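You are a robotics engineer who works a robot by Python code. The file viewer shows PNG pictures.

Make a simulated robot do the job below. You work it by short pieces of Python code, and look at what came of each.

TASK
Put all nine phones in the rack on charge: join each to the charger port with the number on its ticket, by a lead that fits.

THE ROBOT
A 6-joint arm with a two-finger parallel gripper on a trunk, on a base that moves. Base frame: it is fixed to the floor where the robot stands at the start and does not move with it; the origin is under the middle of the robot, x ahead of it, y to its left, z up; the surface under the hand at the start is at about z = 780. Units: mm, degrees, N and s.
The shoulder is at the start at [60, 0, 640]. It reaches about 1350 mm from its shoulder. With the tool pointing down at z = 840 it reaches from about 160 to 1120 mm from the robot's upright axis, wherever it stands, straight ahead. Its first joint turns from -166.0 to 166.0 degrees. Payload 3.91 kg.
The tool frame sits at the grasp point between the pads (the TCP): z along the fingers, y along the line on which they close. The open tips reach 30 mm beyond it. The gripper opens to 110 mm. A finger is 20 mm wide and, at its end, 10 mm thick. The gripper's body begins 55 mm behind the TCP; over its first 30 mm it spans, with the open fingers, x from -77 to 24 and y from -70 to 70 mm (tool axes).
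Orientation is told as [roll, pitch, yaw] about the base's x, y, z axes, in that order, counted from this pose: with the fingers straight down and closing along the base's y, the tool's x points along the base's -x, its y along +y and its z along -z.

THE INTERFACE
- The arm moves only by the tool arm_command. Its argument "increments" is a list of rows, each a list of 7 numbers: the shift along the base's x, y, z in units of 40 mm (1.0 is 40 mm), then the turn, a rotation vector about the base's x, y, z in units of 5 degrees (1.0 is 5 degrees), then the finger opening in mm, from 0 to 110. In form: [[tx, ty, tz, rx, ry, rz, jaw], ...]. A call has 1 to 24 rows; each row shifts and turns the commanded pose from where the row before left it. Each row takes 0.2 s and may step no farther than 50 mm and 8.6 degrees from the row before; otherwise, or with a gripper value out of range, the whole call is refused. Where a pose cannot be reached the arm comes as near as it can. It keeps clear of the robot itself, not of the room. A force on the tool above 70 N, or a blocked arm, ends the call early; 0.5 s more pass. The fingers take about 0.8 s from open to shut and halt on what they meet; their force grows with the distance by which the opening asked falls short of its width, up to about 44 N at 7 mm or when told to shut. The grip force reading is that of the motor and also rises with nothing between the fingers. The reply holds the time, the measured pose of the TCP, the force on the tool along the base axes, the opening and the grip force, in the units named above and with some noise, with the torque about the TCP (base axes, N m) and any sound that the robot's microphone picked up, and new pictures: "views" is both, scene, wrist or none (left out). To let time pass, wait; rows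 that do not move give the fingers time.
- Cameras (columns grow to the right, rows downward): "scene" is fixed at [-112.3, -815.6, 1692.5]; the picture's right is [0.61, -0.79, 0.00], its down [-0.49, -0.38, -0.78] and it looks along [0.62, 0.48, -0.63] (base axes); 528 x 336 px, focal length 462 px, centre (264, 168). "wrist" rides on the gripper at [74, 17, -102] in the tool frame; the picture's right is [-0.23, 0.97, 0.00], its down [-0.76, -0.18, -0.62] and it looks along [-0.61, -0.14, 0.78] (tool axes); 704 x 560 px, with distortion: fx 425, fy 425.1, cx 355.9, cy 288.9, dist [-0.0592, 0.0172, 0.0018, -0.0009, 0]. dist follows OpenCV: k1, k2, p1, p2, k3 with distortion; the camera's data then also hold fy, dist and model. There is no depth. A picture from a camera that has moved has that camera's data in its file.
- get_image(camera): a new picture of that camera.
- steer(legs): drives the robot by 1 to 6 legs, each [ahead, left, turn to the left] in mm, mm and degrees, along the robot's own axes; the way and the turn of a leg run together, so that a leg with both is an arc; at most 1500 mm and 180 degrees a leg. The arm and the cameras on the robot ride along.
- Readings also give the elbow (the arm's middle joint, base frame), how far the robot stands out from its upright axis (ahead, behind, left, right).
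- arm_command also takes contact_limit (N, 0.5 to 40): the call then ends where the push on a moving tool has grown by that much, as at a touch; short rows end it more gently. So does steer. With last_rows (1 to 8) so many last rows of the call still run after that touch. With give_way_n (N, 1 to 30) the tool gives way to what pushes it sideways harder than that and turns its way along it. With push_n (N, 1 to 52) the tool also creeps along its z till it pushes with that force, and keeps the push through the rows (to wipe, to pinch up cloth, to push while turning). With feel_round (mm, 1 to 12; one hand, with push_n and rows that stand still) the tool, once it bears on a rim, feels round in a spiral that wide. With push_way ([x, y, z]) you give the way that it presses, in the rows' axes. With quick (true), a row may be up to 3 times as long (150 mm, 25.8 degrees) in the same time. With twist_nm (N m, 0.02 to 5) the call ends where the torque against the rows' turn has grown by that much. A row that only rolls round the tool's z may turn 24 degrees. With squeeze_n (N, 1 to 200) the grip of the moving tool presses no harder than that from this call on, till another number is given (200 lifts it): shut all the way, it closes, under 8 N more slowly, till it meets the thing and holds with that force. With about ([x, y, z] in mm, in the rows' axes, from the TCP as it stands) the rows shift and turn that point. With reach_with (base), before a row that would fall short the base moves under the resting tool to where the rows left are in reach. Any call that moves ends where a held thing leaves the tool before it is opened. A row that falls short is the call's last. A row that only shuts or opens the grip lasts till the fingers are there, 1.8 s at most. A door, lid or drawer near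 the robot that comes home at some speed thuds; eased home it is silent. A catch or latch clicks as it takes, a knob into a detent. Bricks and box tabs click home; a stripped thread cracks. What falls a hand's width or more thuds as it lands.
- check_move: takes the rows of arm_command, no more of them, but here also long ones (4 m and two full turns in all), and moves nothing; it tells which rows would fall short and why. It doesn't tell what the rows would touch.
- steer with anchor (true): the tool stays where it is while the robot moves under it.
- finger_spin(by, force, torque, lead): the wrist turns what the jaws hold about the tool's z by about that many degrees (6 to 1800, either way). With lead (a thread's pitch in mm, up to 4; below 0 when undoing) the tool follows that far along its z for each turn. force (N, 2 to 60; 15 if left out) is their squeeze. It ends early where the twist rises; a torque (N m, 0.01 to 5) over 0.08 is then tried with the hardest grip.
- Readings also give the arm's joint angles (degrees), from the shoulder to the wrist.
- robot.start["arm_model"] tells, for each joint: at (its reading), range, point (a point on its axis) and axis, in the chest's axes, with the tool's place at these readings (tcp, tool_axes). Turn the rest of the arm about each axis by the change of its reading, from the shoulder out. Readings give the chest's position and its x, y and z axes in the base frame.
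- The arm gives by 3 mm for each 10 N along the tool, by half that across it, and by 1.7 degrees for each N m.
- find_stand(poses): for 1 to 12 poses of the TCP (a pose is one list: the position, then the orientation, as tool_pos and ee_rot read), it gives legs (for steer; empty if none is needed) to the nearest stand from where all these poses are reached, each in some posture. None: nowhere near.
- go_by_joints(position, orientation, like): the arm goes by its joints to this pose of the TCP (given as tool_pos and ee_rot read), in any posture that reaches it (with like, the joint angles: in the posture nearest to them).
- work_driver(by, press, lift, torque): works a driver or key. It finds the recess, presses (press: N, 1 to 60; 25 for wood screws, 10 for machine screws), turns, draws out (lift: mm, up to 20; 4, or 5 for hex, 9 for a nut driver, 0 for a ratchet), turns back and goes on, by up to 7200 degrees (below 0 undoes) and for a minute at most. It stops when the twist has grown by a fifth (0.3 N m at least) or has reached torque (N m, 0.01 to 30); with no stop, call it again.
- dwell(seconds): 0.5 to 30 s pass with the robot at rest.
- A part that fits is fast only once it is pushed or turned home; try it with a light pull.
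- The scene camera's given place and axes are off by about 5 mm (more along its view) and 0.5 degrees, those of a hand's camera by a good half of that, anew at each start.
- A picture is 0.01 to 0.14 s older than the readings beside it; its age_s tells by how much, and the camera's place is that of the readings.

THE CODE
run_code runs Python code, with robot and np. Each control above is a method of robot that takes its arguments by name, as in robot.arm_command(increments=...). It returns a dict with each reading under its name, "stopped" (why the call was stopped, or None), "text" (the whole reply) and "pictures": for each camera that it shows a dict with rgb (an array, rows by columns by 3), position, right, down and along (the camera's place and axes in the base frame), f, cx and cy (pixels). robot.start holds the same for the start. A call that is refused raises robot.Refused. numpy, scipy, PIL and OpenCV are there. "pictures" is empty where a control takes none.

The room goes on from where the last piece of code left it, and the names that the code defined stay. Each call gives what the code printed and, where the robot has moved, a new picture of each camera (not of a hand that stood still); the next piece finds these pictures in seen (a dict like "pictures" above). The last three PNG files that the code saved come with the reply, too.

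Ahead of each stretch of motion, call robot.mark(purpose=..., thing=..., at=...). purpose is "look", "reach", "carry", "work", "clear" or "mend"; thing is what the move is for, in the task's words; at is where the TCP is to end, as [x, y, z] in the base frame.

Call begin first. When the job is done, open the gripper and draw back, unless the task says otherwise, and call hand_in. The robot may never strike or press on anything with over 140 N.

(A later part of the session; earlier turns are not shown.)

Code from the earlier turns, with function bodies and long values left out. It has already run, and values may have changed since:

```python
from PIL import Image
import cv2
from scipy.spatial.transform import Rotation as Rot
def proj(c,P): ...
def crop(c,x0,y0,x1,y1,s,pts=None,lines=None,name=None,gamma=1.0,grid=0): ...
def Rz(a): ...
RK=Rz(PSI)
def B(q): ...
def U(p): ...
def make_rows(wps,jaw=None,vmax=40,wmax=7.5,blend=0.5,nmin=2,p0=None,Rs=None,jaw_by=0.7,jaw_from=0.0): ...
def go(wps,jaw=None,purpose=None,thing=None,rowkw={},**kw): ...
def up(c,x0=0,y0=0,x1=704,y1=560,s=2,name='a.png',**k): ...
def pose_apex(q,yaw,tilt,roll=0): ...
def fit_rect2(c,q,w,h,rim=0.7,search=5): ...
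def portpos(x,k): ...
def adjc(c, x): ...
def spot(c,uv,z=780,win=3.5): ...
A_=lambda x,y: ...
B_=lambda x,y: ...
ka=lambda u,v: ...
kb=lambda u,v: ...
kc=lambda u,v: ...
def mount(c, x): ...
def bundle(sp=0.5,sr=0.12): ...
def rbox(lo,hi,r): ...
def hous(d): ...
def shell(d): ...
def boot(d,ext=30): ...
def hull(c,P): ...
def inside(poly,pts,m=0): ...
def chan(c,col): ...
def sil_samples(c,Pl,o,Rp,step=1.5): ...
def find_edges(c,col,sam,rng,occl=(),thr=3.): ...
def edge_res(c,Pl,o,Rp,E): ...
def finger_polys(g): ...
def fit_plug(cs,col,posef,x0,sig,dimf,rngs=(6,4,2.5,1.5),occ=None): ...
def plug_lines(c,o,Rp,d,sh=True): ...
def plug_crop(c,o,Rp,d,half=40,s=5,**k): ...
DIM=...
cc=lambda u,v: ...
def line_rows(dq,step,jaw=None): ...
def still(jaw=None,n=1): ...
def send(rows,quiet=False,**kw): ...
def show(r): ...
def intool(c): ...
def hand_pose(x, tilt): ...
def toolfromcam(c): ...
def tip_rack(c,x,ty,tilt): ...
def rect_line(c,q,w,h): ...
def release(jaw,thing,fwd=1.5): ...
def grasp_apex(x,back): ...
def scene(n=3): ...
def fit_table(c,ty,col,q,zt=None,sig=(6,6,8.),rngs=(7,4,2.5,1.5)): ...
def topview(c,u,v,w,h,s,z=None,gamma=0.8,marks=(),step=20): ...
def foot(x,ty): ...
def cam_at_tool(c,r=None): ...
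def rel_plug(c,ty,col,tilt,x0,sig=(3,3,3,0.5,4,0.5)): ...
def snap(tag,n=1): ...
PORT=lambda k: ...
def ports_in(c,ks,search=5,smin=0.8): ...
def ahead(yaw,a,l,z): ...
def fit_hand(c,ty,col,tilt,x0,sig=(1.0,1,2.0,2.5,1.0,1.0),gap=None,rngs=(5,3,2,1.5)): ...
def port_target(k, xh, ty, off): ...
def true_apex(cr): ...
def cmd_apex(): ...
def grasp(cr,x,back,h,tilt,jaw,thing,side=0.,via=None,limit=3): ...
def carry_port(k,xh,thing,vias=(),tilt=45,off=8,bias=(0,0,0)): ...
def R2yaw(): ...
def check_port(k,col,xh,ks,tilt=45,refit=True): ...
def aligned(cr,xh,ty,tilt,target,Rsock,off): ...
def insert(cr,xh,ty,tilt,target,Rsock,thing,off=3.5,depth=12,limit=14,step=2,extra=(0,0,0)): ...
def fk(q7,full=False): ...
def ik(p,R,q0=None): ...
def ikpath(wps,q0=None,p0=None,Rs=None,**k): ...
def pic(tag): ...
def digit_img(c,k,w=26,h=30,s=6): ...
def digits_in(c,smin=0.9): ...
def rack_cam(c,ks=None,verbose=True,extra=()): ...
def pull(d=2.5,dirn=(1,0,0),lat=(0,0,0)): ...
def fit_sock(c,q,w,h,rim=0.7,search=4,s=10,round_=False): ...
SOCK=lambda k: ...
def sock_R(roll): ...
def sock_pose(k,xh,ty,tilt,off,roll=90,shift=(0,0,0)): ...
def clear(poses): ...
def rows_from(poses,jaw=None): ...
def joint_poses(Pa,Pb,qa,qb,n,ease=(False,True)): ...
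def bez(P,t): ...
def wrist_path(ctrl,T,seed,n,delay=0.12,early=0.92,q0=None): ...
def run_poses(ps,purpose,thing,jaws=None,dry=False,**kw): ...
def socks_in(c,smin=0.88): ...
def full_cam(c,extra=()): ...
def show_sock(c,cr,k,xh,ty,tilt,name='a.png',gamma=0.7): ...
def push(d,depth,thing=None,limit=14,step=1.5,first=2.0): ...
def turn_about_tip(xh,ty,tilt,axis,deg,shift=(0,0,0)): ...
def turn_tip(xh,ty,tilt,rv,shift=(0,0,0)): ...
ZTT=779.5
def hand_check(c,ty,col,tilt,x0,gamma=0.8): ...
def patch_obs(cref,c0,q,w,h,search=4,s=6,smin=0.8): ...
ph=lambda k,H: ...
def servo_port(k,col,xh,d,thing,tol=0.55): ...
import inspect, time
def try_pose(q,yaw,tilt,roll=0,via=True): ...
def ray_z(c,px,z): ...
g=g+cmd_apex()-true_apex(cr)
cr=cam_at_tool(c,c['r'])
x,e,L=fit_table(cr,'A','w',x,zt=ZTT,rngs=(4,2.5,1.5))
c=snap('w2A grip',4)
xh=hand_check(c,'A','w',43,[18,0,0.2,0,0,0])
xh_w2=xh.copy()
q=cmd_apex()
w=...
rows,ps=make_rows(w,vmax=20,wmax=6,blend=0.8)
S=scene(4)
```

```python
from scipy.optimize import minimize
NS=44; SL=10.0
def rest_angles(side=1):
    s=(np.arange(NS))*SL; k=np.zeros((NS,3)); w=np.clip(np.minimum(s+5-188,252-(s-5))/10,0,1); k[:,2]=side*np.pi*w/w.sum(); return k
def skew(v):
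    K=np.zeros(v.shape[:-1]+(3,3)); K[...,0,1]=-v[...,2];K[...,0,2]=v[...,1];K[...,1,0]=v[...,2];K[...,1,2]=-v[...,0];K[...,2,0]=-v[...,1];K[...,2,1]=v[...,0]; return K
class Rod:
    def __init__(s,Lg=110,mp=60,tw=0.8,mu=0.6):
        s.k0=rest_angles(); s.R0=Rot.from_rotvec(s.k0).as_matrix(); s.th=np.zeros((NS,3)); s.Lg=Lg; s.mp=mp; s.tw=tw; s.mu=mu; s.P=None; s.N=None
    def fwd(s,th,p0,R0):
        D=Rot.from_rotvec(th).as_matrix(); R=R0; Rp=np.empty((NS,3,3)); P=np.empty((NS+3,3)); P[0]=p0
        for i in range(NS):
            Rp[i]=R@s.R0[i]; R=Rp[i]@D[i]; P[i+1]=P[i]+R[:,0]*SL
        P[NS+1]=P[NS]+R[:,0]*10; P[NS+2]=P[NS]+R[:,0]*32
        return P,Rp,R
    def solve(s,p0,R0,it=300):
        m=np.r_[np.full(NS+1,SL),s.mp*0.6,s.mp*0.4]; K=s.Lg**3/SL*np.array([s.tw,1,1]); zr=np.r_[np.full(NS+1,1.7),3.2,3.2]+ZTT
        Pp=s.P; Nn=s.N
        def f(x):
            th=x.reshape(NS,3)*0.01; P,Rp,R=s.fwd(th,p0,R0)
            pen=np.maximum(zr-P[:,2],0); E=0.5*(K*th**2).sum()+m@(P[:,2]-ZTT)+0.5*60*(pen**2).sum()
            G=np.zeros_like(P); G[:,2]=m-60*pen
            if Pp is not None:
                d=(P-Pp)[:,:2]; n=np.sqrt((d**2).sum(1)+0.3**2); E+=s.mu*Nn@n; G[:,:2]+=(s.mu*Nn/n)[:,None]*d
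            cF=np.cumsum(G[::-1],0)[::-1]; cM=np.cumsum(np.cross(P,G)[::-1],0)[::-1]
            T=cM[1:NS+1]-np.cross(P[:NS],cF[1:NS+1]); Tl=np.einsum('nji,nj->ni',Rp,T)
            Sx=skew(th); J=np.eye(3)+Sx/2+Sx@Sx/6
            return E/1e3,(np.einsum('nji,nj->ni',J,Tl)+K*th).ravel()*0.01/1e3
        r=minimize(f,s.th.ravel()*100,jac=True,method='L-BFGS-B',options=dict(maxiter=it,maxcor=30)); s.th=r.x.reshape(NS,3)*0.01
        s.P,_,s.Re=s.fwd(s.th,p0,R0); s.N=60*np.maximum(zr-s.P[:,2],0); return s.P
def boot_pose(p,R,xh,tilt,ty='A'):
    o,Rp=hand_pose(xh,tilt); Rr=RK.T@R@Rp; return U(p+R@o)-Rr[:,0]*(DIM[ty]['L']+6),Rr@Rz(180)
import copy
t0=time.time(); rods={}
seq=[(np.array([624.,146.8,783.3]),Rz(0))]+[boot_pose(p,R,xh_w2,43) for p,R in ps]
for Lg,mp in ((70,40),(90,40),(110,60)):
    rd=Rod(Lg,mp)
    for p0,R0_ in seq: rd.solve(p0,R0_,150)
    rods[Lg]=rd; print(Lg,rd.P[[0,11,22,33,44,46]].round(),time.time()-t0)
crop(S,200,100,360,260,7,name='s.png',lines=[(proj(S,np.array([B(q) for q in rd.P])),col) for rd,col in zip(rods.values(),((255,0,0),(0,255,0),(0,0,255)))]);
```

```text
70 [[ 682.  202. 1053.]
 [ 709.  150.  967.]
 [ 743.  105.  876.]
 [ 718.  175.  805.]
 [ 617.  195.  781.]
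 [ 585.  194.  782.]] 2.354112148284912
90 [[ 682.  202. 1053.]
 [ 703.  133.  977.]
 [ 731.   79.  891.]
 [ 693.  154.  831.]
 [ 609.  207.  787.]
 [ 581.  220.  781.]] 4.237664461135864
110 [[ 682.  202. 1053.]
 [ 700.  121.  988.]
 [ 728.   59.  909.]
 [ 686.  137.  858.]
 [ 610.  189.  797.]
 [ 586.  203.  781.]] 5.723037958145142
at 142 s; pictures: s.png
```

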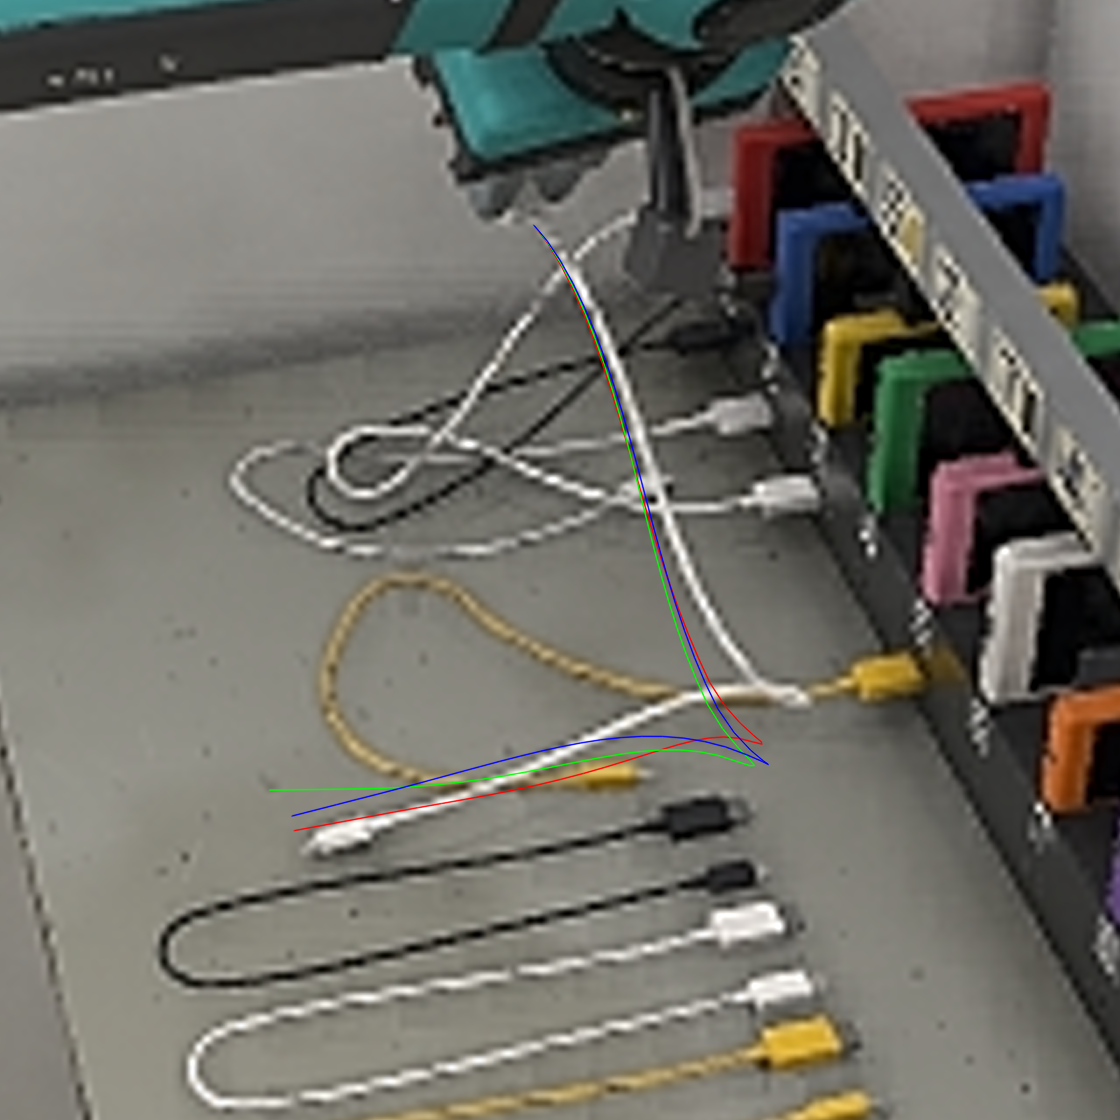

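```python
obs=np.array([(565,255),(620,400),(665,520),(720,640),(770,690),(805,697),(740,692),(680,700),(600,740),(500,790),(400,825),(310,848)])/7+[199.6,99.6]
def dens(P,n=4): 
    t=np.arange(len(P)); tt=np.linspace(0,len(P)-1,(len(P)-1)*n+1); return np.stack([np.interp(tt,t,P[:,k]) for k in range(3)],1)
def score(rd):
    px=proj(S,np.array([B(q) for q in dens(rd.P)])); d=np.linalg.norm(px[:,None]-obs[None],axis=2); return np.sqrt((np.mean(d.min(0)**2)+np.mean(d.min(1)[60:110]**2))/2), np.linalg.norm(px[-1]-obs[-1])
res=[];t0=time.time()
for Lg in (70,100,130):
  for mp in (40,120):
    for tw in (0.25,0.8,2.5):
        rd=Rod(Lg,mp,tw,1.0)
        for p0,R0_ in seq[::2]+[seq[-1]]: rd.solve(p0,R0_,200)
        res.append((score(rd),Lg,mp,tw,rd)); print(Lg,mp,tw,np.round(res[-1][0],1),rd.P[[22,46]].round().tolist(),round(time.time()-t0))
res.sort(key=lambda a:a[0][0])
crop(S,200,100,360,260,7,name='s.png',lines=[(proj(S,np.array([B(q) for q in a[-1].P])),col) for a,col in zip(res,((255,0,0),(0,255,0),(0,0,255)))]);
```

```text
70 40 0.25 [3.1 1.3] [[756.0, 119.0, 879.0], [591.0, 187.0, 783.0]] 2
70 40 0.8 [4.8 1.3] [[746.0, 105.0, 878.0], [591.0, 187.0, 782.0]] 3
70 40 2.5 [8.2 1.4] [[720.0, 97.0, 875.0], [591.0, 187.0, 782.0]] 5
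70 120 0.25 [3.1 1.3] [[757.0, 118.0, 879.0], [591.0, 187.0, 782.0]] 7
70 120 0.8 [4.8 1.3] [[746.0, 103.0, 879.0], [591.0, 187.0, 782.0]] 9
70 120 2.5 [8.3 1.4] [[720.0, 95.0, 876.0], [591.0, 187.0, 782.0]] 11
100 40 0.25 [3.7 5.2] [[748.0, 75.0, 905.0], [589.0, 204.0, 781.0]] 12
100 40 0.8 [5.1 4.5] [[739.0, 65.0, 906.0], [590.0, 201.0, 781.0]] 14
100 40 2.5 [7.9 2.9] [[714.0, 56.0, 908.0], [590.0, 195.0, 781.0]] 15
100 120 0.25 [3.4 2.3] [[753.0, 75.0, 907.0], [591.0, 194.0, 780.0]] 17
100 120 0.8 [4.6 2.4] [[742.0, 65.0, 908.0], [592.0, 194.0, 780.0]] 18
100 120 2.5 [7.9 1.6] [[715.0, 55.0, 908.0], [591.0, 191.0, 780.0]] 19
130 40 0.25 [5.2 3.7] [[729.0, 53.0, 920.0], [593.0, 197.0, 782.0]] 20
130 40 0.8 [ 8.9 24.5] [[715.0, 35.0, 931.0], [659.0, 217.0, 782.0]] 21
130 40 2.5 [14.4 60.7] [[675.0, 44.0, 918.0], [771.0, 221.0, 782.0]] 22
130 120 0.25 [5.1 3.1] [[730.0, 53.0, 920.0], [593.0, 195.0, 781.0]] 23
130 120 0.8 [7.1 3.3] [[717.0, 45.0, 921.0], [594.0, 195.0, 781.0]] 24
130 120 2.5 [ 8.4 16.5] [[701.0, 32.0, 934.0], [637.0, 195.0, 782.0]] 25
at 142 s; pictures: s.png
```

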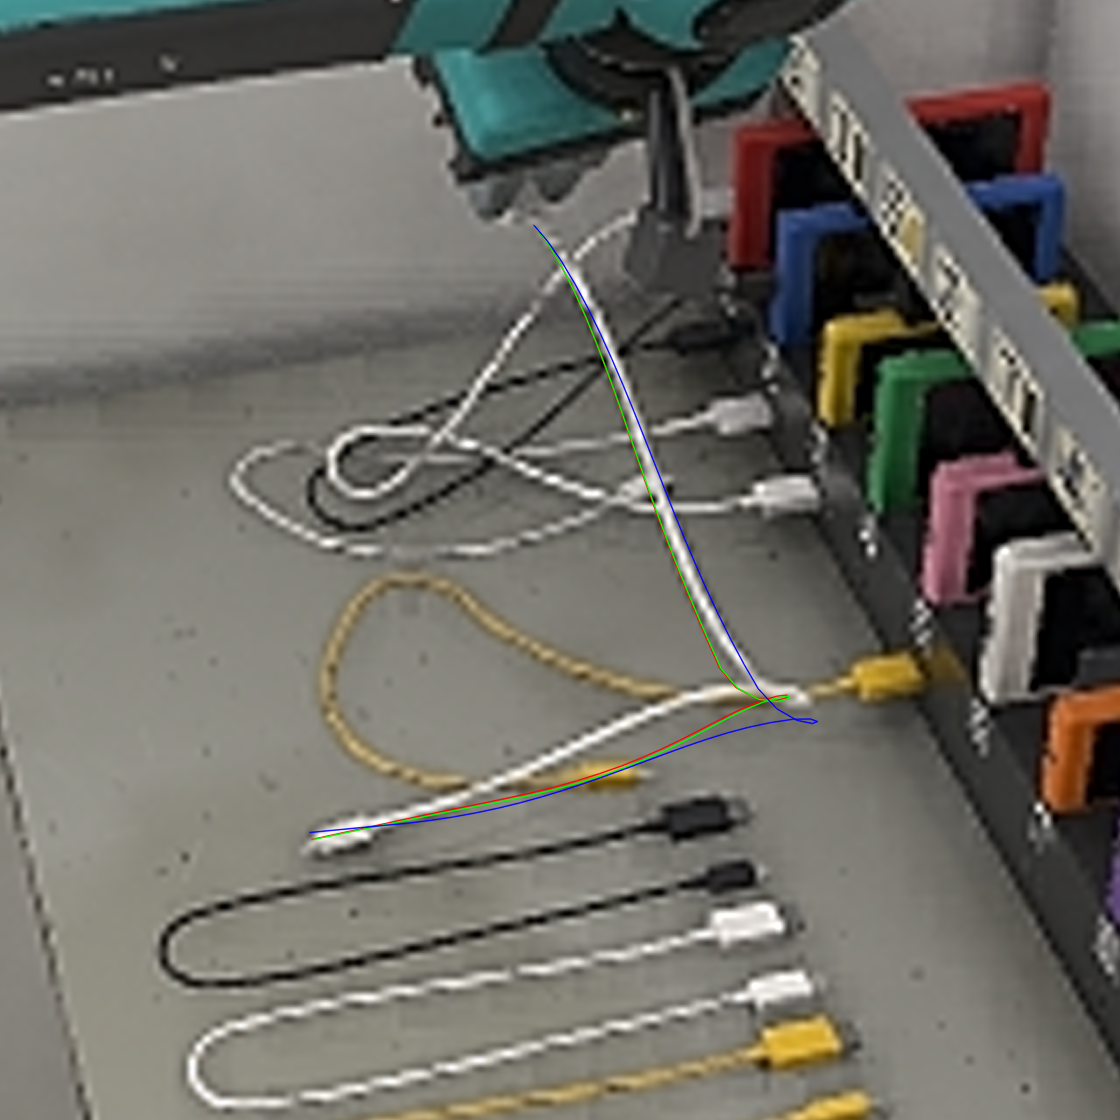

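```python
t0=time.time()
for SL in (9.6,):
 for Lg in (90,115,140):
  for mp in (120,400):
    for tw in (0.08,0.25):
        rd=Rod(Lg,mp,tw,1.0); rd.SL=SL
        for p0,R0_ in seq[::2]+[seq[-1]]: rd.solve(p0,R0_,250)
        res.append((score(rd),Lg,mp,tw,rd)); print(SL,Lg,mp,tw,np.round(res[-1][0],1),rd.P[[22,46]].round().tolist(),round(time.time()-t0))
res.sort(key=lambda a:a[0][0])
crop(S,200,100,360,260,7,name='s.png',lines=[(proj(S,np.array([B(q) for q in a[-1].P])),col) for a,col in zip(res,((255,0,0),(0,255,0),(0,0,255)))]);
```

```text
9.6 90 120 0.08 [4.  6.8] [[746.0, 95.0, 897.0], [609.0, 193.0, 780.0]] 2
9.6 90 120 0.25 [4.  6.8] [[746.0, 81.0, 904.0], [609.0, 193.0, 780.0]] 3
9.6 90 400 0.08 [3.5 6.7] [[754.0, 111.0, 892.0], [609.0, 188.0, 778.0]] 6
9.6 90 400 0.25 [3.3 6.7] [[755.0, 98.0, 898.0], [609.0, 188.0, 777.0]] 8
9.6 115 120 0.08 [4.9 7.2] [[728.0, 63.0, 916.0], [610.0, 195.0, 780.0]] 9
9.6 115 120 0.25 [5.4 7.6] [[727.0, 59.0, 917.0], [610.0, 197.0, 780.0]] 10
9.6 115 400 0.08 [5.  6.6] [[730.0, 66.0, 914.0], [610.0, 191.0, 775.0]] 12
9.6 115 400 0.25 [5.2 6.8] [[729.0, 61.0, 916.0], [610.0, 192.0, 776.0]] 13
9.6 140 120 0.08 [6.  7.7] [[714.0, 53.0, 924.0], [611.0, 195.0, 781.0]] 14
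9.6 140 120 0.25 [ 6.5 10.2] [[715.0, 47.0, 928.0], [618.0, 191.0, 782.0]] 15
9.6 140 400 0.08 [6.  7.1] [[715.0, 55.0, 922.0], [611.0, 194.0, 776.0]] 16
9.6 140 400 0.25 [6.9 7.3] [[712.0, 51.0, 923.0], [611.0, 194.0, 778.0]] 17
at 142 s; pictures: s.png
```

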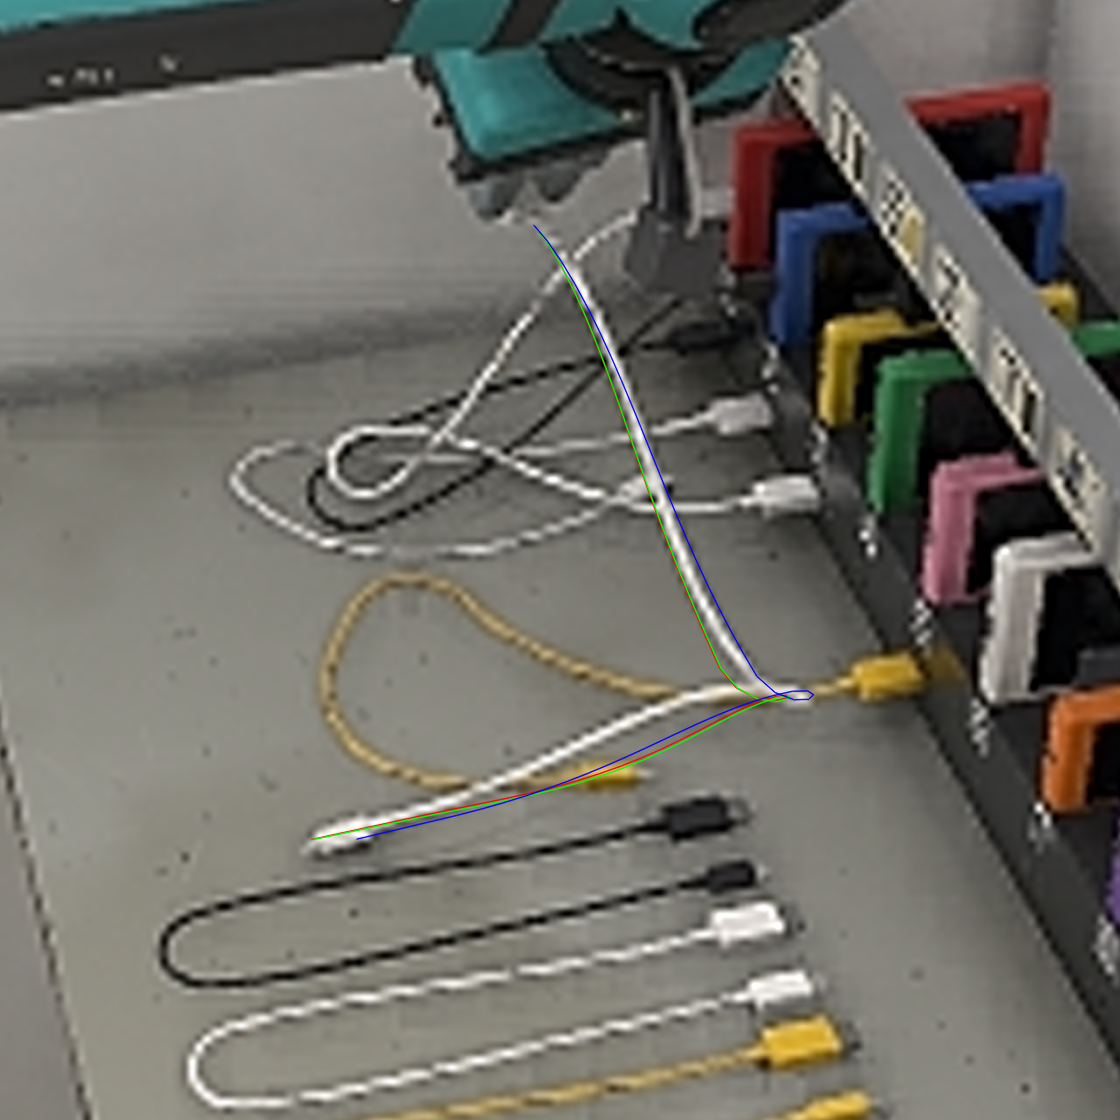

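```python
SL=10.
ens=[]
for Lg,mp,tw in ((85,300,0.25),(100,200,0.25),(100,400,0.6)):
    rd=Rod(Lg,mp,tw,1.0)
    for p0,R0_ in seq[::2]+[seq[-1]]: rd.solve(p0,R0_,250)
    ens.append(rd)
def simpath(w,xh=xh_w2,tilt=43,ens=ens,verbose=True):
    rows,ps_=make_rows(w,vmax=35,wmax=12,blend=0.6); out=[]
    for rd0 in ens:
        rd=copy.deepcopy(rd0); H=[]
        for p,R in ps_: H.append(rd.solve(*boot_pose(p,R,xh,tilt),200).copy())
        out.append((rd,np.array(H)))
        if verbose: print(' tip',rd.P[-1].round(),'heading',np.round(np.degrees(np.arctan2(rd.Re[1,0],rd.Re[0,0]))),'up',rd.Re[2,2].round(2),'U',rd.P[22].round(),'tip zmax',np.array(H)[:,-1,2].max().round())
    return out
def plan_img(outs):
    im=np.full((840,1000,3),230,np.uint8); f=lambda P:np.stack([(450-P[...,1])*2,(870-P[...,0])*2],-1).astype(np.int32)
    cv2.line(im,tuple(f(np.array([854,450.]))),tuple(f(np.array([854,-50.]))),(0,0,0),2); cv2.line(im,tuple(f(np.array([480,450.]))),tuple(f(np.array([480,-50.]))),(0,0,0),1)
    for P in ([[829,203],[790,212],[745,250],[705,325],[680,335],[650,315],[620,260],[625,220],[660,200],[727,191]],[[756,159],[540,162],[520,142],[540,121],[756,125]],[[756,96],[540,102],[520,82],[540,60],[756,63]],[[829,327],[760,350],[680,410]],[[790,370],[700,340],[620,370],[590,420]]):
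        cv2.polylines(im,[f(np.array(P,float))],False,(150,150,150),2)
    for (rd,H),col in zip(outs,((255,0,0),(0,160,0),(0,0,255))):
        cv2.polylines(im,[f(rd.P)],False,col,2); cv2.polylines(im,[f(rd.P[-3:])],False,col,7); cv2.polylines(im,[f(H[:,-1])],False,col,1)
    return im
t4=port_target(4,xh_w2,'A',8)
end=[pose_apex(t4+[-22,0,6],0,43),pose_apex(t4,0,43)]
cands={'B':[pose_apex([700,250,1030],50,40),pose_apex([750,270,930],10,43)]+end,
 'A':[pose_apex([690,250,1150],55,40),pose_apex([700,270,1180],5,43),pose_apex([740,270,1000],0,43)]+end,
 'C':[pose_apex([660,270,1130],55,40),pose_apex([650,310,1150],5,43),pose_apex([700,310,980],0,43)]+end}
ims=[];t0=time.time()
for k,w in cands.items():
    print(k); ims.append(plan_img(simpath(w)))
Image.fromarray(np.hstack(ims)[::1,::1]).resize((2100,588)).save('a.png'); print(time.time()-t0)
```

```text
B
 tip [590. 187. 780.] heading -178.0 up 1.0 U [823. 177. 781.] tip zmax 780.0
 tip [586. 182. 781.] heading -163.0 up 1.0 U [803. 148. 781.] tip zmax 781.0
 tip [590. 182. 780.] heading -166.0 up 1.0 U [803. 136. 781.] tip zmax 780.0
A
 tip [591. 188. 780.] heading -123.0 up -1.0 U [710. 392. 781.] tip zmax 780.0
 tip [590. 191. 781.] heading -121.0 up -0.84 U [683. 403. 792.] tip zmax 781.0
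 tip [591. 189. 780.] heading -119.0 up 1.0 U [690. 413. 781.] tip zmax 780.0
C
 tip [591. 187. 780.] heading -92.0 up 1.0 U [663. 414. 781.] tip zmax 780.0
 tip [590. 190. 781.] heading -93.0 up 1.0 U [667. 416. 781.] tip zmax 781.0
 tip [591. 188. 780.] heading -92.0 up 1.0 U [665. 414. 781.] tip zmax 780.0
35.05174708366394
at 142 s; pictures: none, as the robot has not moved
```

```python
cands={'D':[pose_apex([655,225,1200],65,40),pose_apex([650,235,1290],30,43),pose_apex([740,265,1290],0,43),pose_apex([750,275,1200],0,43),pose_apex([765,275,950],0,43)]+end,
 'E':[pose_apex([655,225,1200],65,40),pose_apex([650,235,1290],30,43),pose_apex([790,265,1290],0,43),pose_apex([800,270,1200],0,43),pose_apex([800,268,950],0,43)]+end}
ims=[];t0=time.time()
for k,w in cands.items():
    print(k); o=simpath(w); ims.append(plan_img(o))
    for rd,H in o[:2]: print(H[::2,[0,22,-1]].reshape(-1,9).round().astype(int))
Image.fromarray(np.hstack(ims)).save('a.png'); print(time.time()-t0)
```

```text
D
 tip [709. 276. 780.] heading 37.0 up 1.0 U [614. 356. 781.] tip zmax 848.0
 tip [737. 287. 781.] heading 37.0 up 1.0 U [613. 353. 781.] tip zmax 867.0
 tip [688. 256. 780.] heading -39.0 up 1.0 U [701. 438. 781.] tip zmax 855.0
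[[ 679  203 1065  753  107  899  591  188  779]
 [ 665  208 1128  703  108  953  591  188  777]
 [ 651  213 1197  628  130 1010  591  188  778]
 [ 642  223 1260  596  183 1060  618  201  816]
 [ 671  242 1291  613  223 1092  640  231  848]
 [ 726  266 1279  665  266 1079  694  265  835]
 [ 736  274 1210  659  271 1018  707  276  779]
 [ 740  275 1139  603  266  982  707  277  776]
 [ 745  275 1068  584  257  933  707  277  778]
 [ 749  275  997  566  285  891  708  277  780]
 [ 757  274  927  614  356  798  708  276  780]
 [ 773  269  857  600  360  781  708  276  780]
 [ 795  266  802  604  359  781  709  276  780]]
[[ 679  203 1065  744   75  917  591  192  778]
 [ 665  208 1128  685   79  969  591  192  779]
 [ 651  213 1197  616  126 1014  591  192  782]
 [ 642  223 1260  579  160 1073  611  196  836]
 [ 671  242 1291  588  209 1104  632  230  867]
 [ 726  266 1279  638  260 1092  685  266  854]
 [ 736  274 1210  647  270 1023  694  275  785]
 [ 740  275 1139  604  262  983  731  289  778]
 [ 745  275 1068  573  253  948  732  289  777]
 [ 749  275  997  560  246  906  732  290  779]
 [ 757  274  927  551  256  876  732  290  781]
 [ 773  269  857  594  354  781  733  290  781]
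 [ 795  266  802  602  354  781  735  289  781]]
E
 tip [774. 278. 780.] heading 31.0 up 1.0 U [605. 335. 781.] tip zmax 848.0
 tip [752. 270. 781.] heading 31.0 up 1.0 U [607. 340. 781.] tip zmax 867.0
 tip [740. 246. 780.] heading -30.0 up 1.0 U [687. 432. 781.] tip zmax 855.0
[[ 679  203 1065  753  107  899  591  188  779]
 [ 666  207 1125  705  108  951  591  188  777]
 [ 651  213 1193  633  126 1007  591  188  778]
 [ 643  222 1254  598  180 1055  620  199  811]
 [ 664  235 1291  608  211 1092  634  221  848]
 [ 731  253 1291  670  243 1092  699  247  848]
 [ 779  266 1270  718  267 1070  747  266  826]
 [ 786  270 1202  703  266 1012  772  278  778]
 [ 787  270 1133  652  260  973  772  278  776]
 [ 787  269 1064  627  257  926  773  278  778]
 [ 787  269  994  604  273  887  773  279  780]
 [ 786  268  925  620  337  815  773  279  780]
 [ 786  267  856  601  336  781  773  279  780]
 [ 796  266  802  594  334  781  773  279  780]]
[[ 679  203 1065  744   75  917  591  192  778]
 [ 666  207 1125  687   78  968  591  192  779]
 [ 651  213 1193  619  122 1011  591  192  781]
 [ 643  222 1254  582  156 1068  612  193  830]
 [ 664  235 1291  585  195 1104  626  219  867]
 [ 731  253 1291  644  233 1104  690  247  867]
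 [ 779  266 1270  690  262 1083  738  267  845]
 [ 786  270 1202  692  264 1017  747  272  782]
 [ 787  270 1133  634  256  990  747  272  778]
 [ 787  269 1064  604  250  960  747  272  777]
 [ 787  269  994  591  242  917  748  272  778]
 [ 786  268  925  580  280  873  748  272  781]
 [ 786  267  856  601  341  781  749  272  781]
 [ 796  266  802  595  338  781  751  270  781]]
18.945189952850342
at 142 s; pictures: a.png
```

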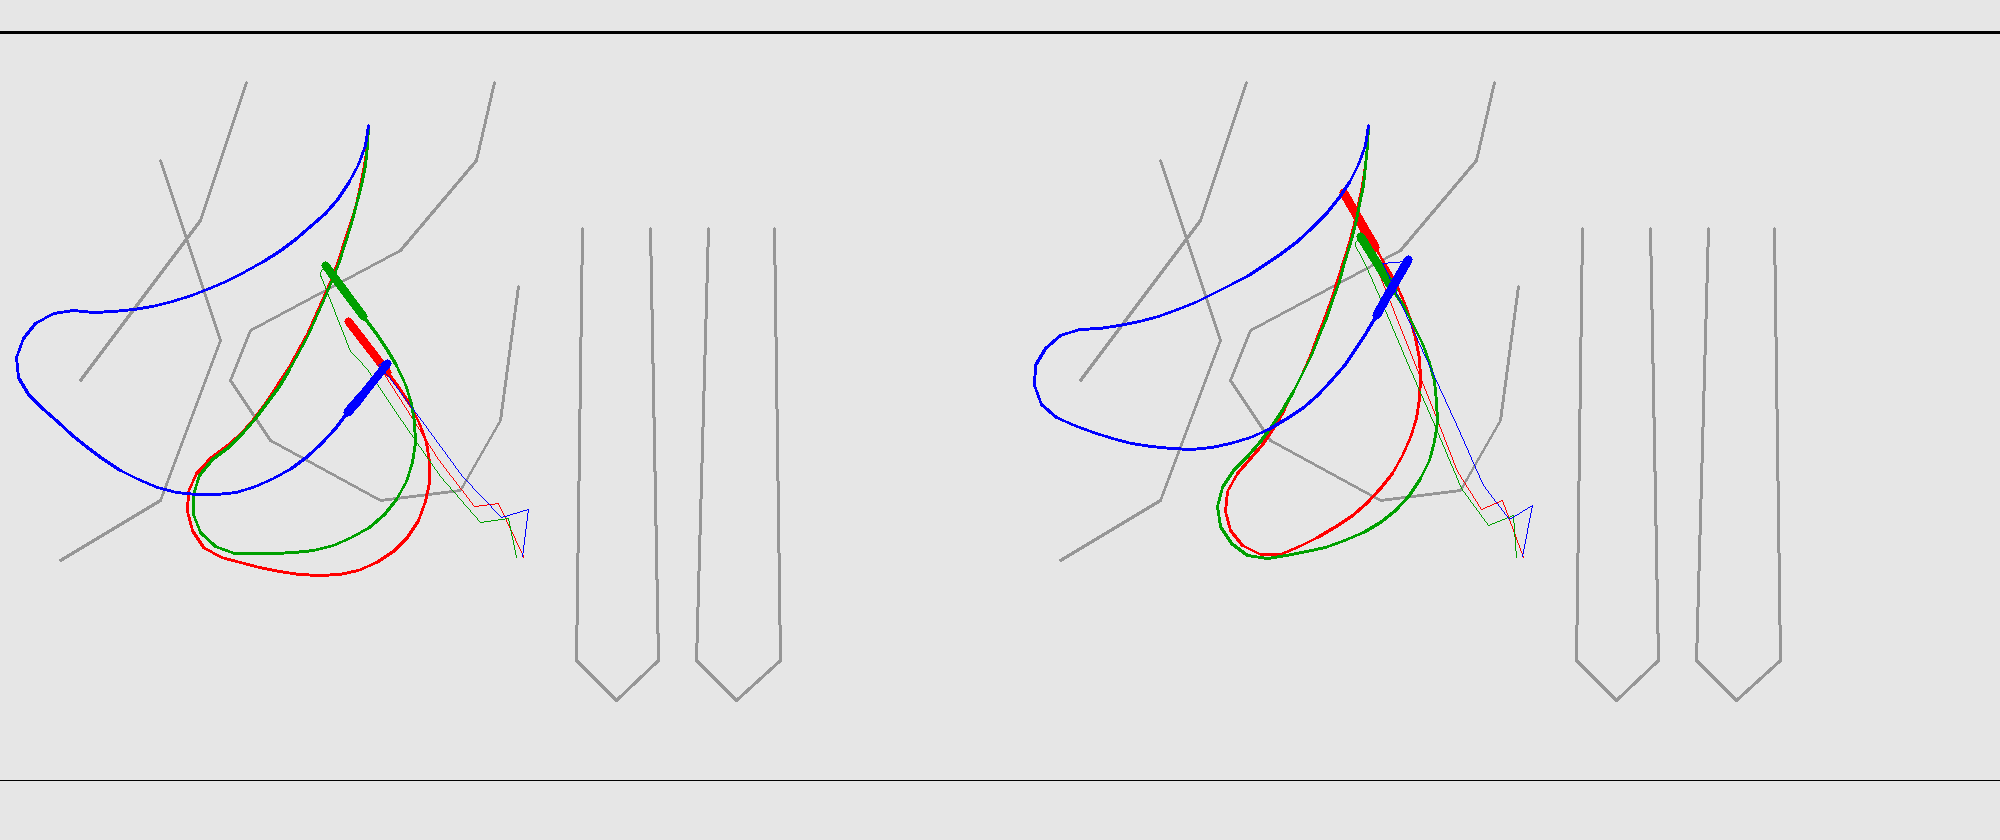

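```python
Image.fromarray(np.hstack(ims)).save('b.png')
```

```text
at 142 s; pictures: b.png
```

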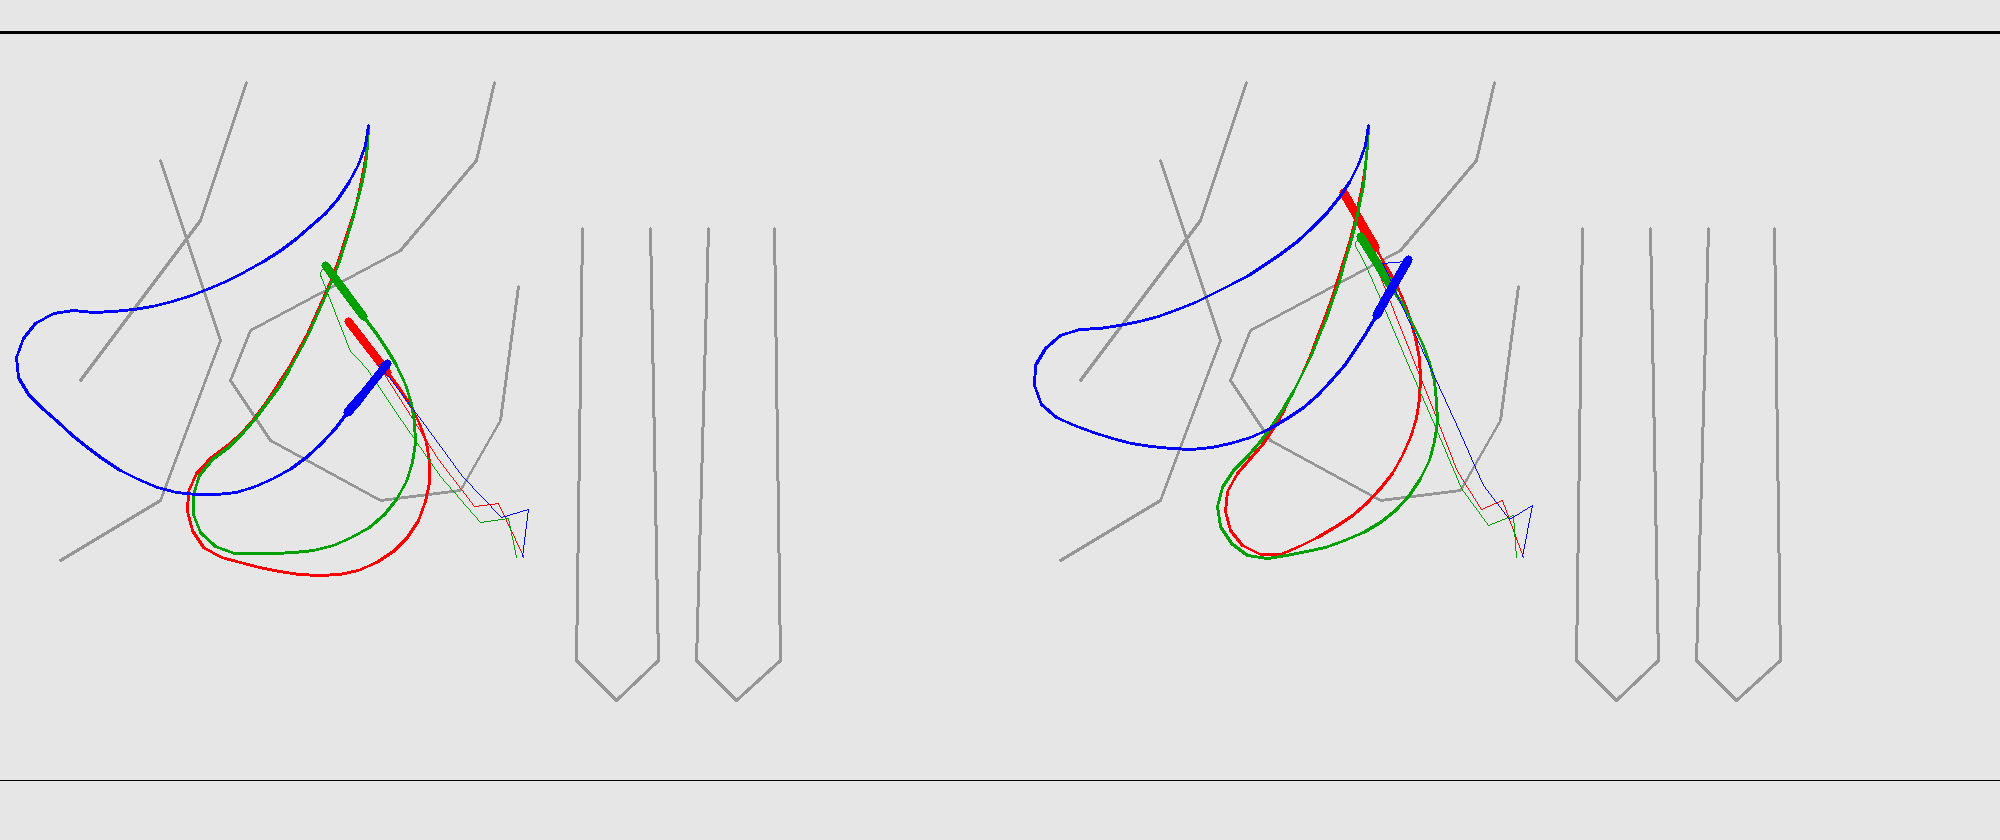

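```python
w=[pose_apex([655,212,1170],68,40),pose_apex([655,212,1250],35,43),pose_apex([700,220,1268],12,43),pose_apex([745,228,1262],0,43)]
rows,ps2=make_rows(w,vmax=24,wmax=7,blend=1.0)
r=run_poses(ps2,'carry','white lead for phone 6, big plug to port 4')
Ss=[]
for i in range(4): Ss.append(scene(1))
Image.fromarray(np.hstack([crop(s_,220,0,350,240,4) for s_ in Ss])).save('s.png')
```

```text
max step 23.66868978791858 6.903367854809595 17
max u, max v, min z: {'body': (741, 280, 1118), 'brown': (784, 275, 1172), 'cam': (698, 260, 1106), 'block': (726, 244, 1151), 'fing': (760, 248, 1058), 'wrist': (746, 278, 1165)}
every row is in reach
t 149.4 | apex [ 744.29  228.52 1263.26] err [-0.76  0.52  1.24] rot err [ 0.07 -0.1  -0.13] | F [0.5 0.  0.9] T [-0.01  0.03  0.01] gap 14.4 gf 44.0 J [17.8, 1.9, 0.0, 70.0, -14.3, 67.1, 20.2]
at 150 s; pictures: scene, wrist
```

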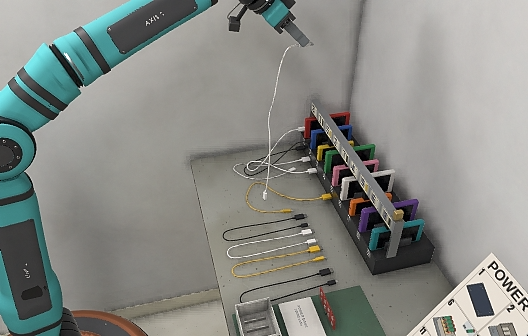

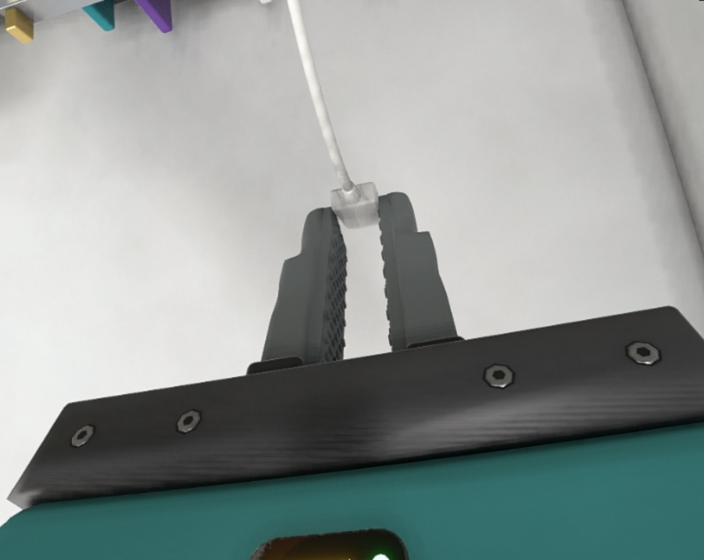

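```python
S=scene(3)
ens2=[]
for rd0 in ens:
    rd=copy.deepcopy(rd0)
    for p,R in ps2[1::2]+[ps2[-1]]*2: rd.solve(*boot_pose(p,R,xh_w2,43),300)
    ens2.append(rd); print(rd.P[[0,22,-1]].round())
a=crop(S,220,20,350,240,5,lines=[(proj(S,np.array([B(q) for q in rd.P])),col) for rd,col in zip(ens2,((255,0,0),(0,255,0),(0,0,255)))])
Image.fromarray(np.hstack([a,crop(S,220,20,350,240,5,grid=10),crop(Ss[0],220,20,350,240,5)])).save('s2.png')
```

```text
[[ 732.  228. 1263.]
 [ 671.  229. 1064.]
 [ 699.  228.  820.]]
[[ 732.  228. 1263.]
 [ 643.  224. 1076.]
 [ 691.  229.  839.]]
[[ 732.  228. 1263.]
 [ 680.  266. 1068.]
 [ 687.  219.  827.]]
at 153 s; pictures: s2.png
```

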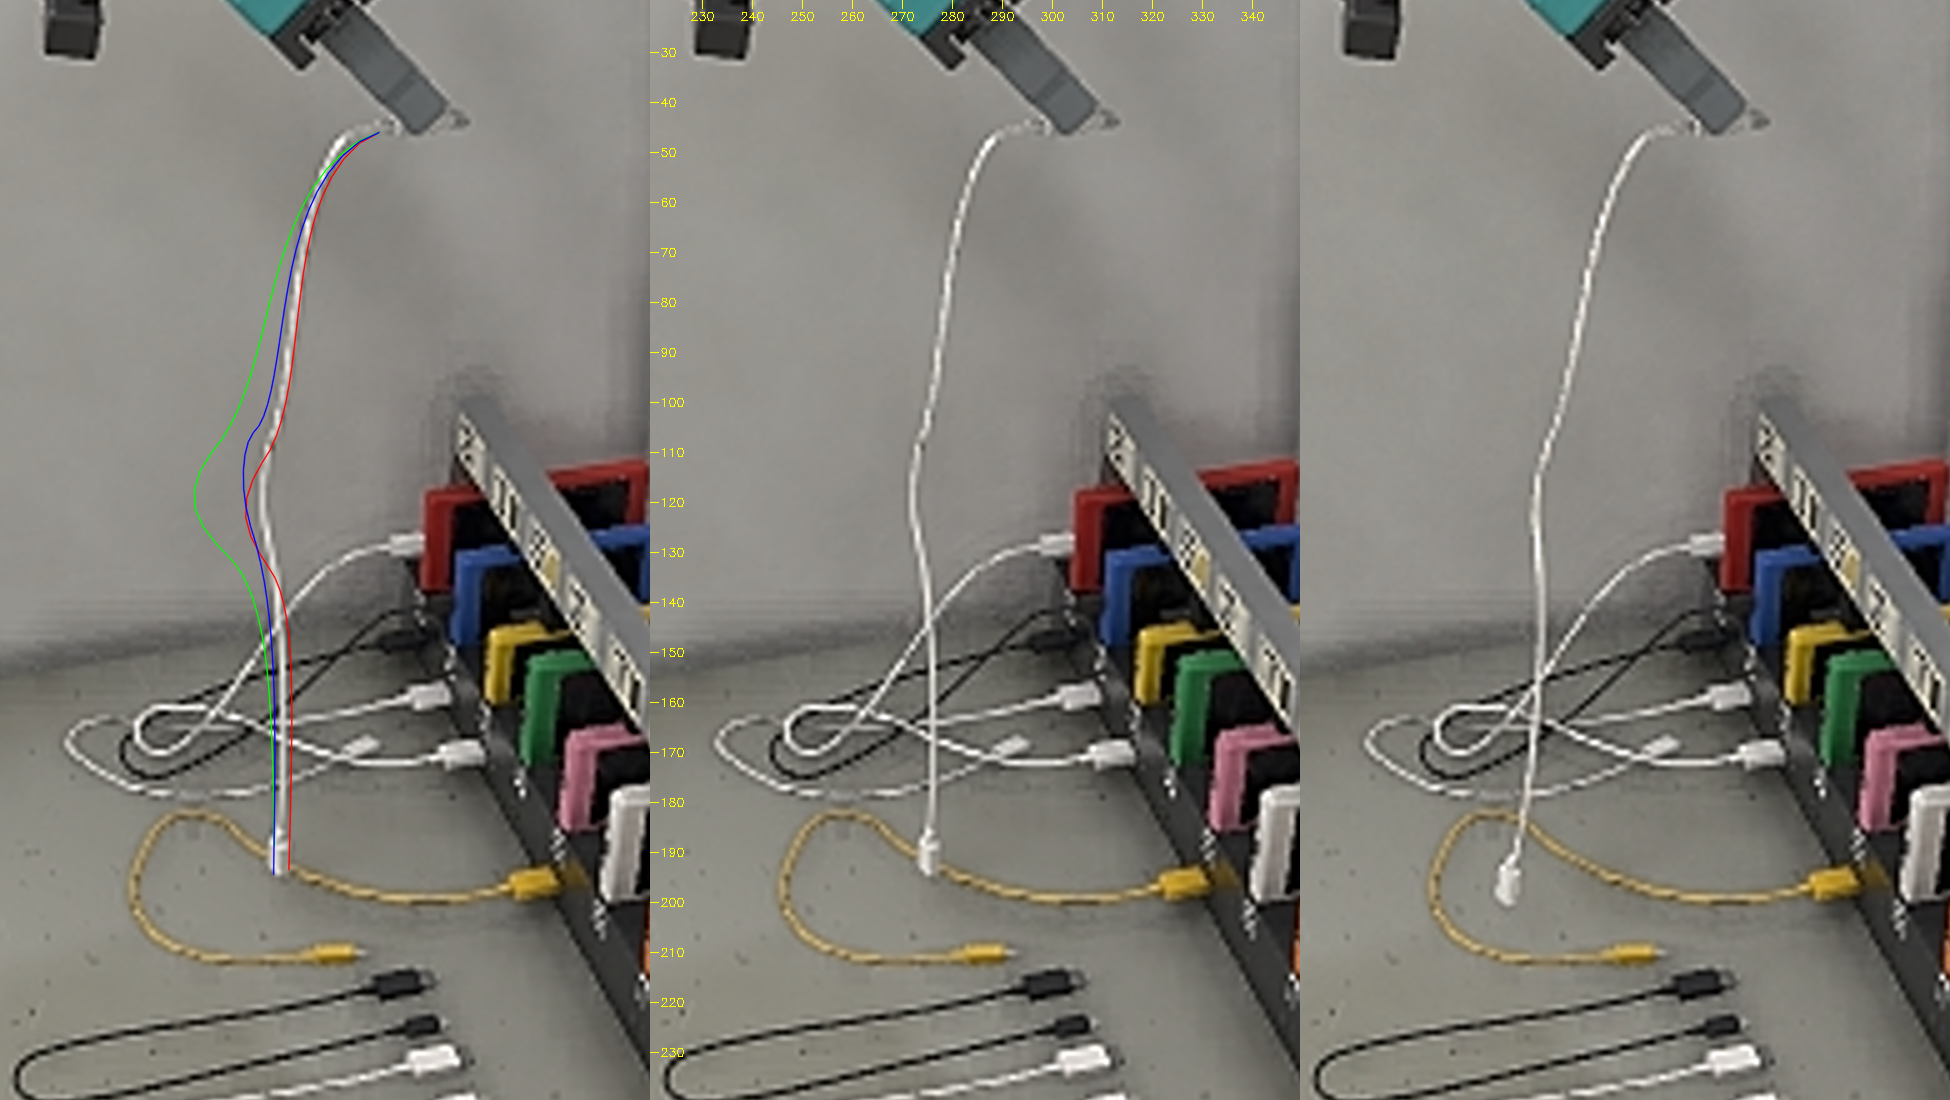

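```python
w=[pose_apex([752,231,1215],0,43),pose_apex([738,231,1130],0,43),pose_apex([745,236,1010],0,43)]
rows,ps3=make_rows(w,vmax=20,wmax=7,blend=1.0)
r=run_poses(ps3,'carry','white lead for phone 6, big plug to port 4')
S=scene(3); crop(S,200,80,360,260,7,name='s3.png');
```

```text
max step 20.655787631772693 5.005439987748234e-14 14
max u, max v, min z: {'body': (717, 288, 1063), 'brown': (789, 272, 1126), 'cam': (622, 268, 1040), 'block': (731, 252, 1099), 'fing': (765, 256, 1010), 'wrist': (679, 286, 1105)}
every row is in reach
t 156.7 | apex [ 745.36  236.19 1010.44] err [0.36 0.14 0.44] rot err [ 0.07 -0.    0.07] | F [ 0.11  1.34 -0.4 ] T [ 0.02 -0.02  0.  ] gap 14.4 gf 43.8 J [17.0, -1.7, 0.0, 101.0, -20.8, 41.2, 31.0]
at 157 s; pictures: scene, wrist, s3.png
```

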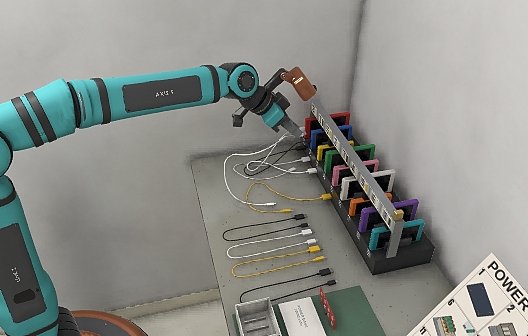

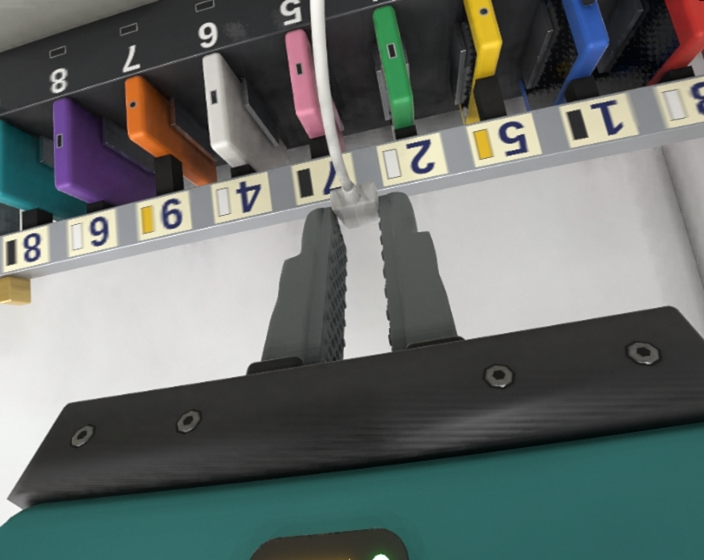

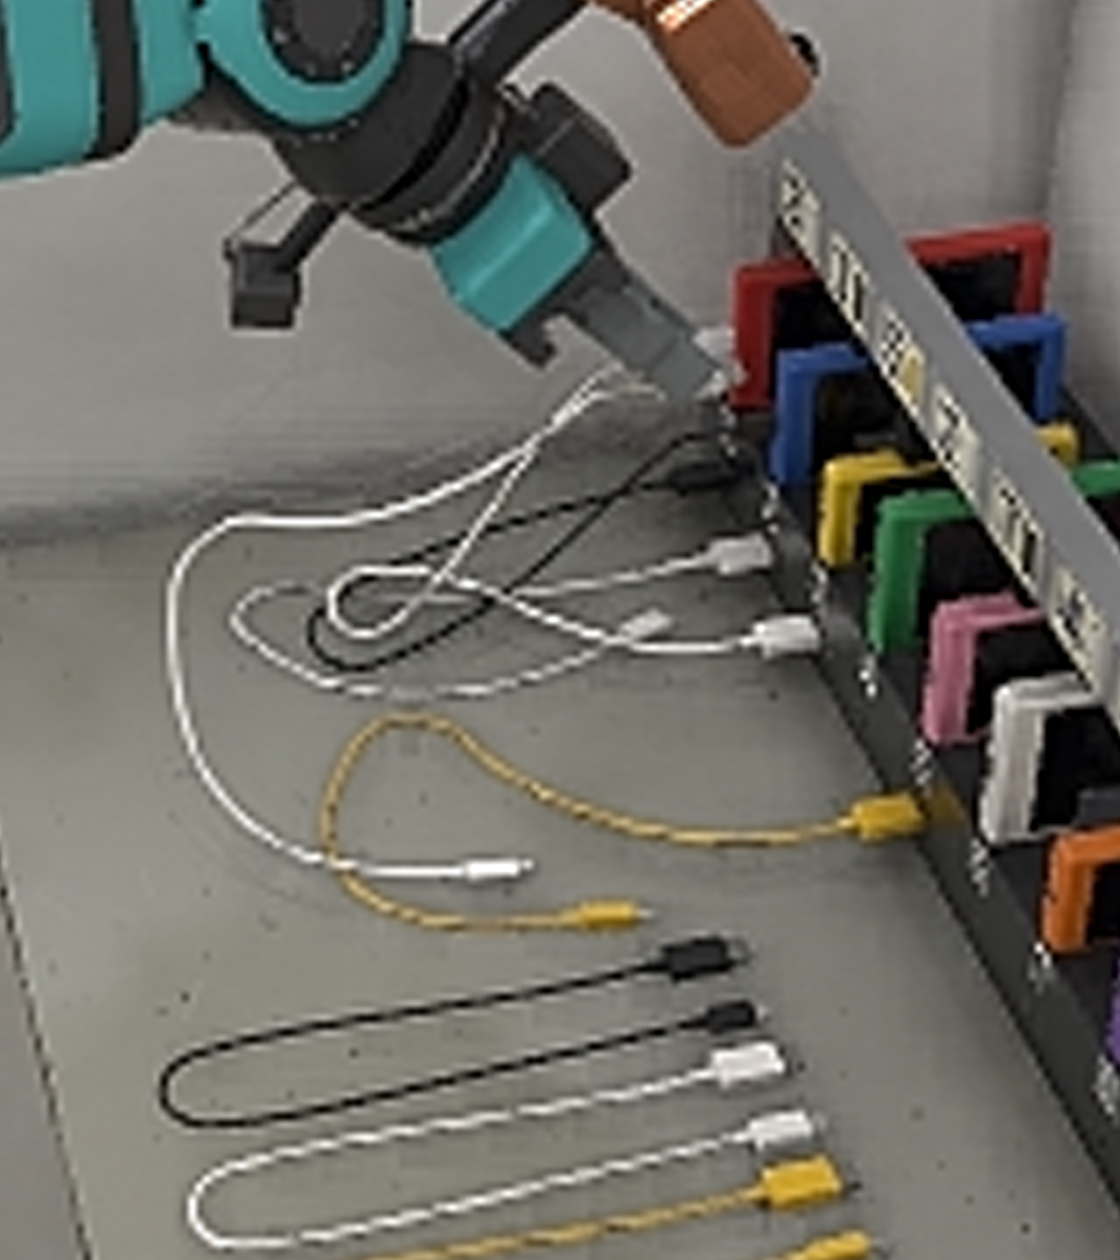

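```python
t4=port_target(4,xh_w2,'A',8)
w=[pose_apex([768,258,890],0,44),pose_apex(t4+[-20,0,8],-0.3,44),pose_apex(t4,-0.3,44)]
rows,ps3=make_rows(w,vmax=20,wmax=7,blend=0.9)
r=run_poses(ps3,'carry','white lead for phone 6, big plug to port 4')
c,cr,xh,d=check_port(4,'w',xh_w2,None,tilt=43)
S=scene(3); crop(S,200,100,360,260,7,name='s3.png');
```

```text
max step 19.237954773725555 0.15479072379146988 14
max u, max v, min z: {'body': (786, 318, 849), 'brown': (857, 301, 914), 'cam': (691, 298, 825), 'block': (800, 282, 886), 'fing': (835, 286, 797), 'wrist': (746, 316, 890)}
every row is in reach
t 163.0 | apex [820.2  265.61 798.65] err [-0.03  0.22  1.23] rot err [0.29 0.1  0.18] | F [ 0.16  0.62 -0.3 ] T [-0.    0.02  0.01] gap 14.4 gf 43.7 J [16.8, 11.0, 0.0, 109.3, -39.6, 22.1, 52.7]
ports [6] digits [3, 4, 5, 6] corr [ 0.15  1.63 -0.36] [ 0.05 -0.04  0.11] maxres 0.24
hand [18.03  0.61  0.56 -1.61  1.02 -0.11] (0.15, 49)
to go [ 7.92 -2.83 -0.76]
at 164 s; pictures: scene, wrist, a.png, s3.png
```

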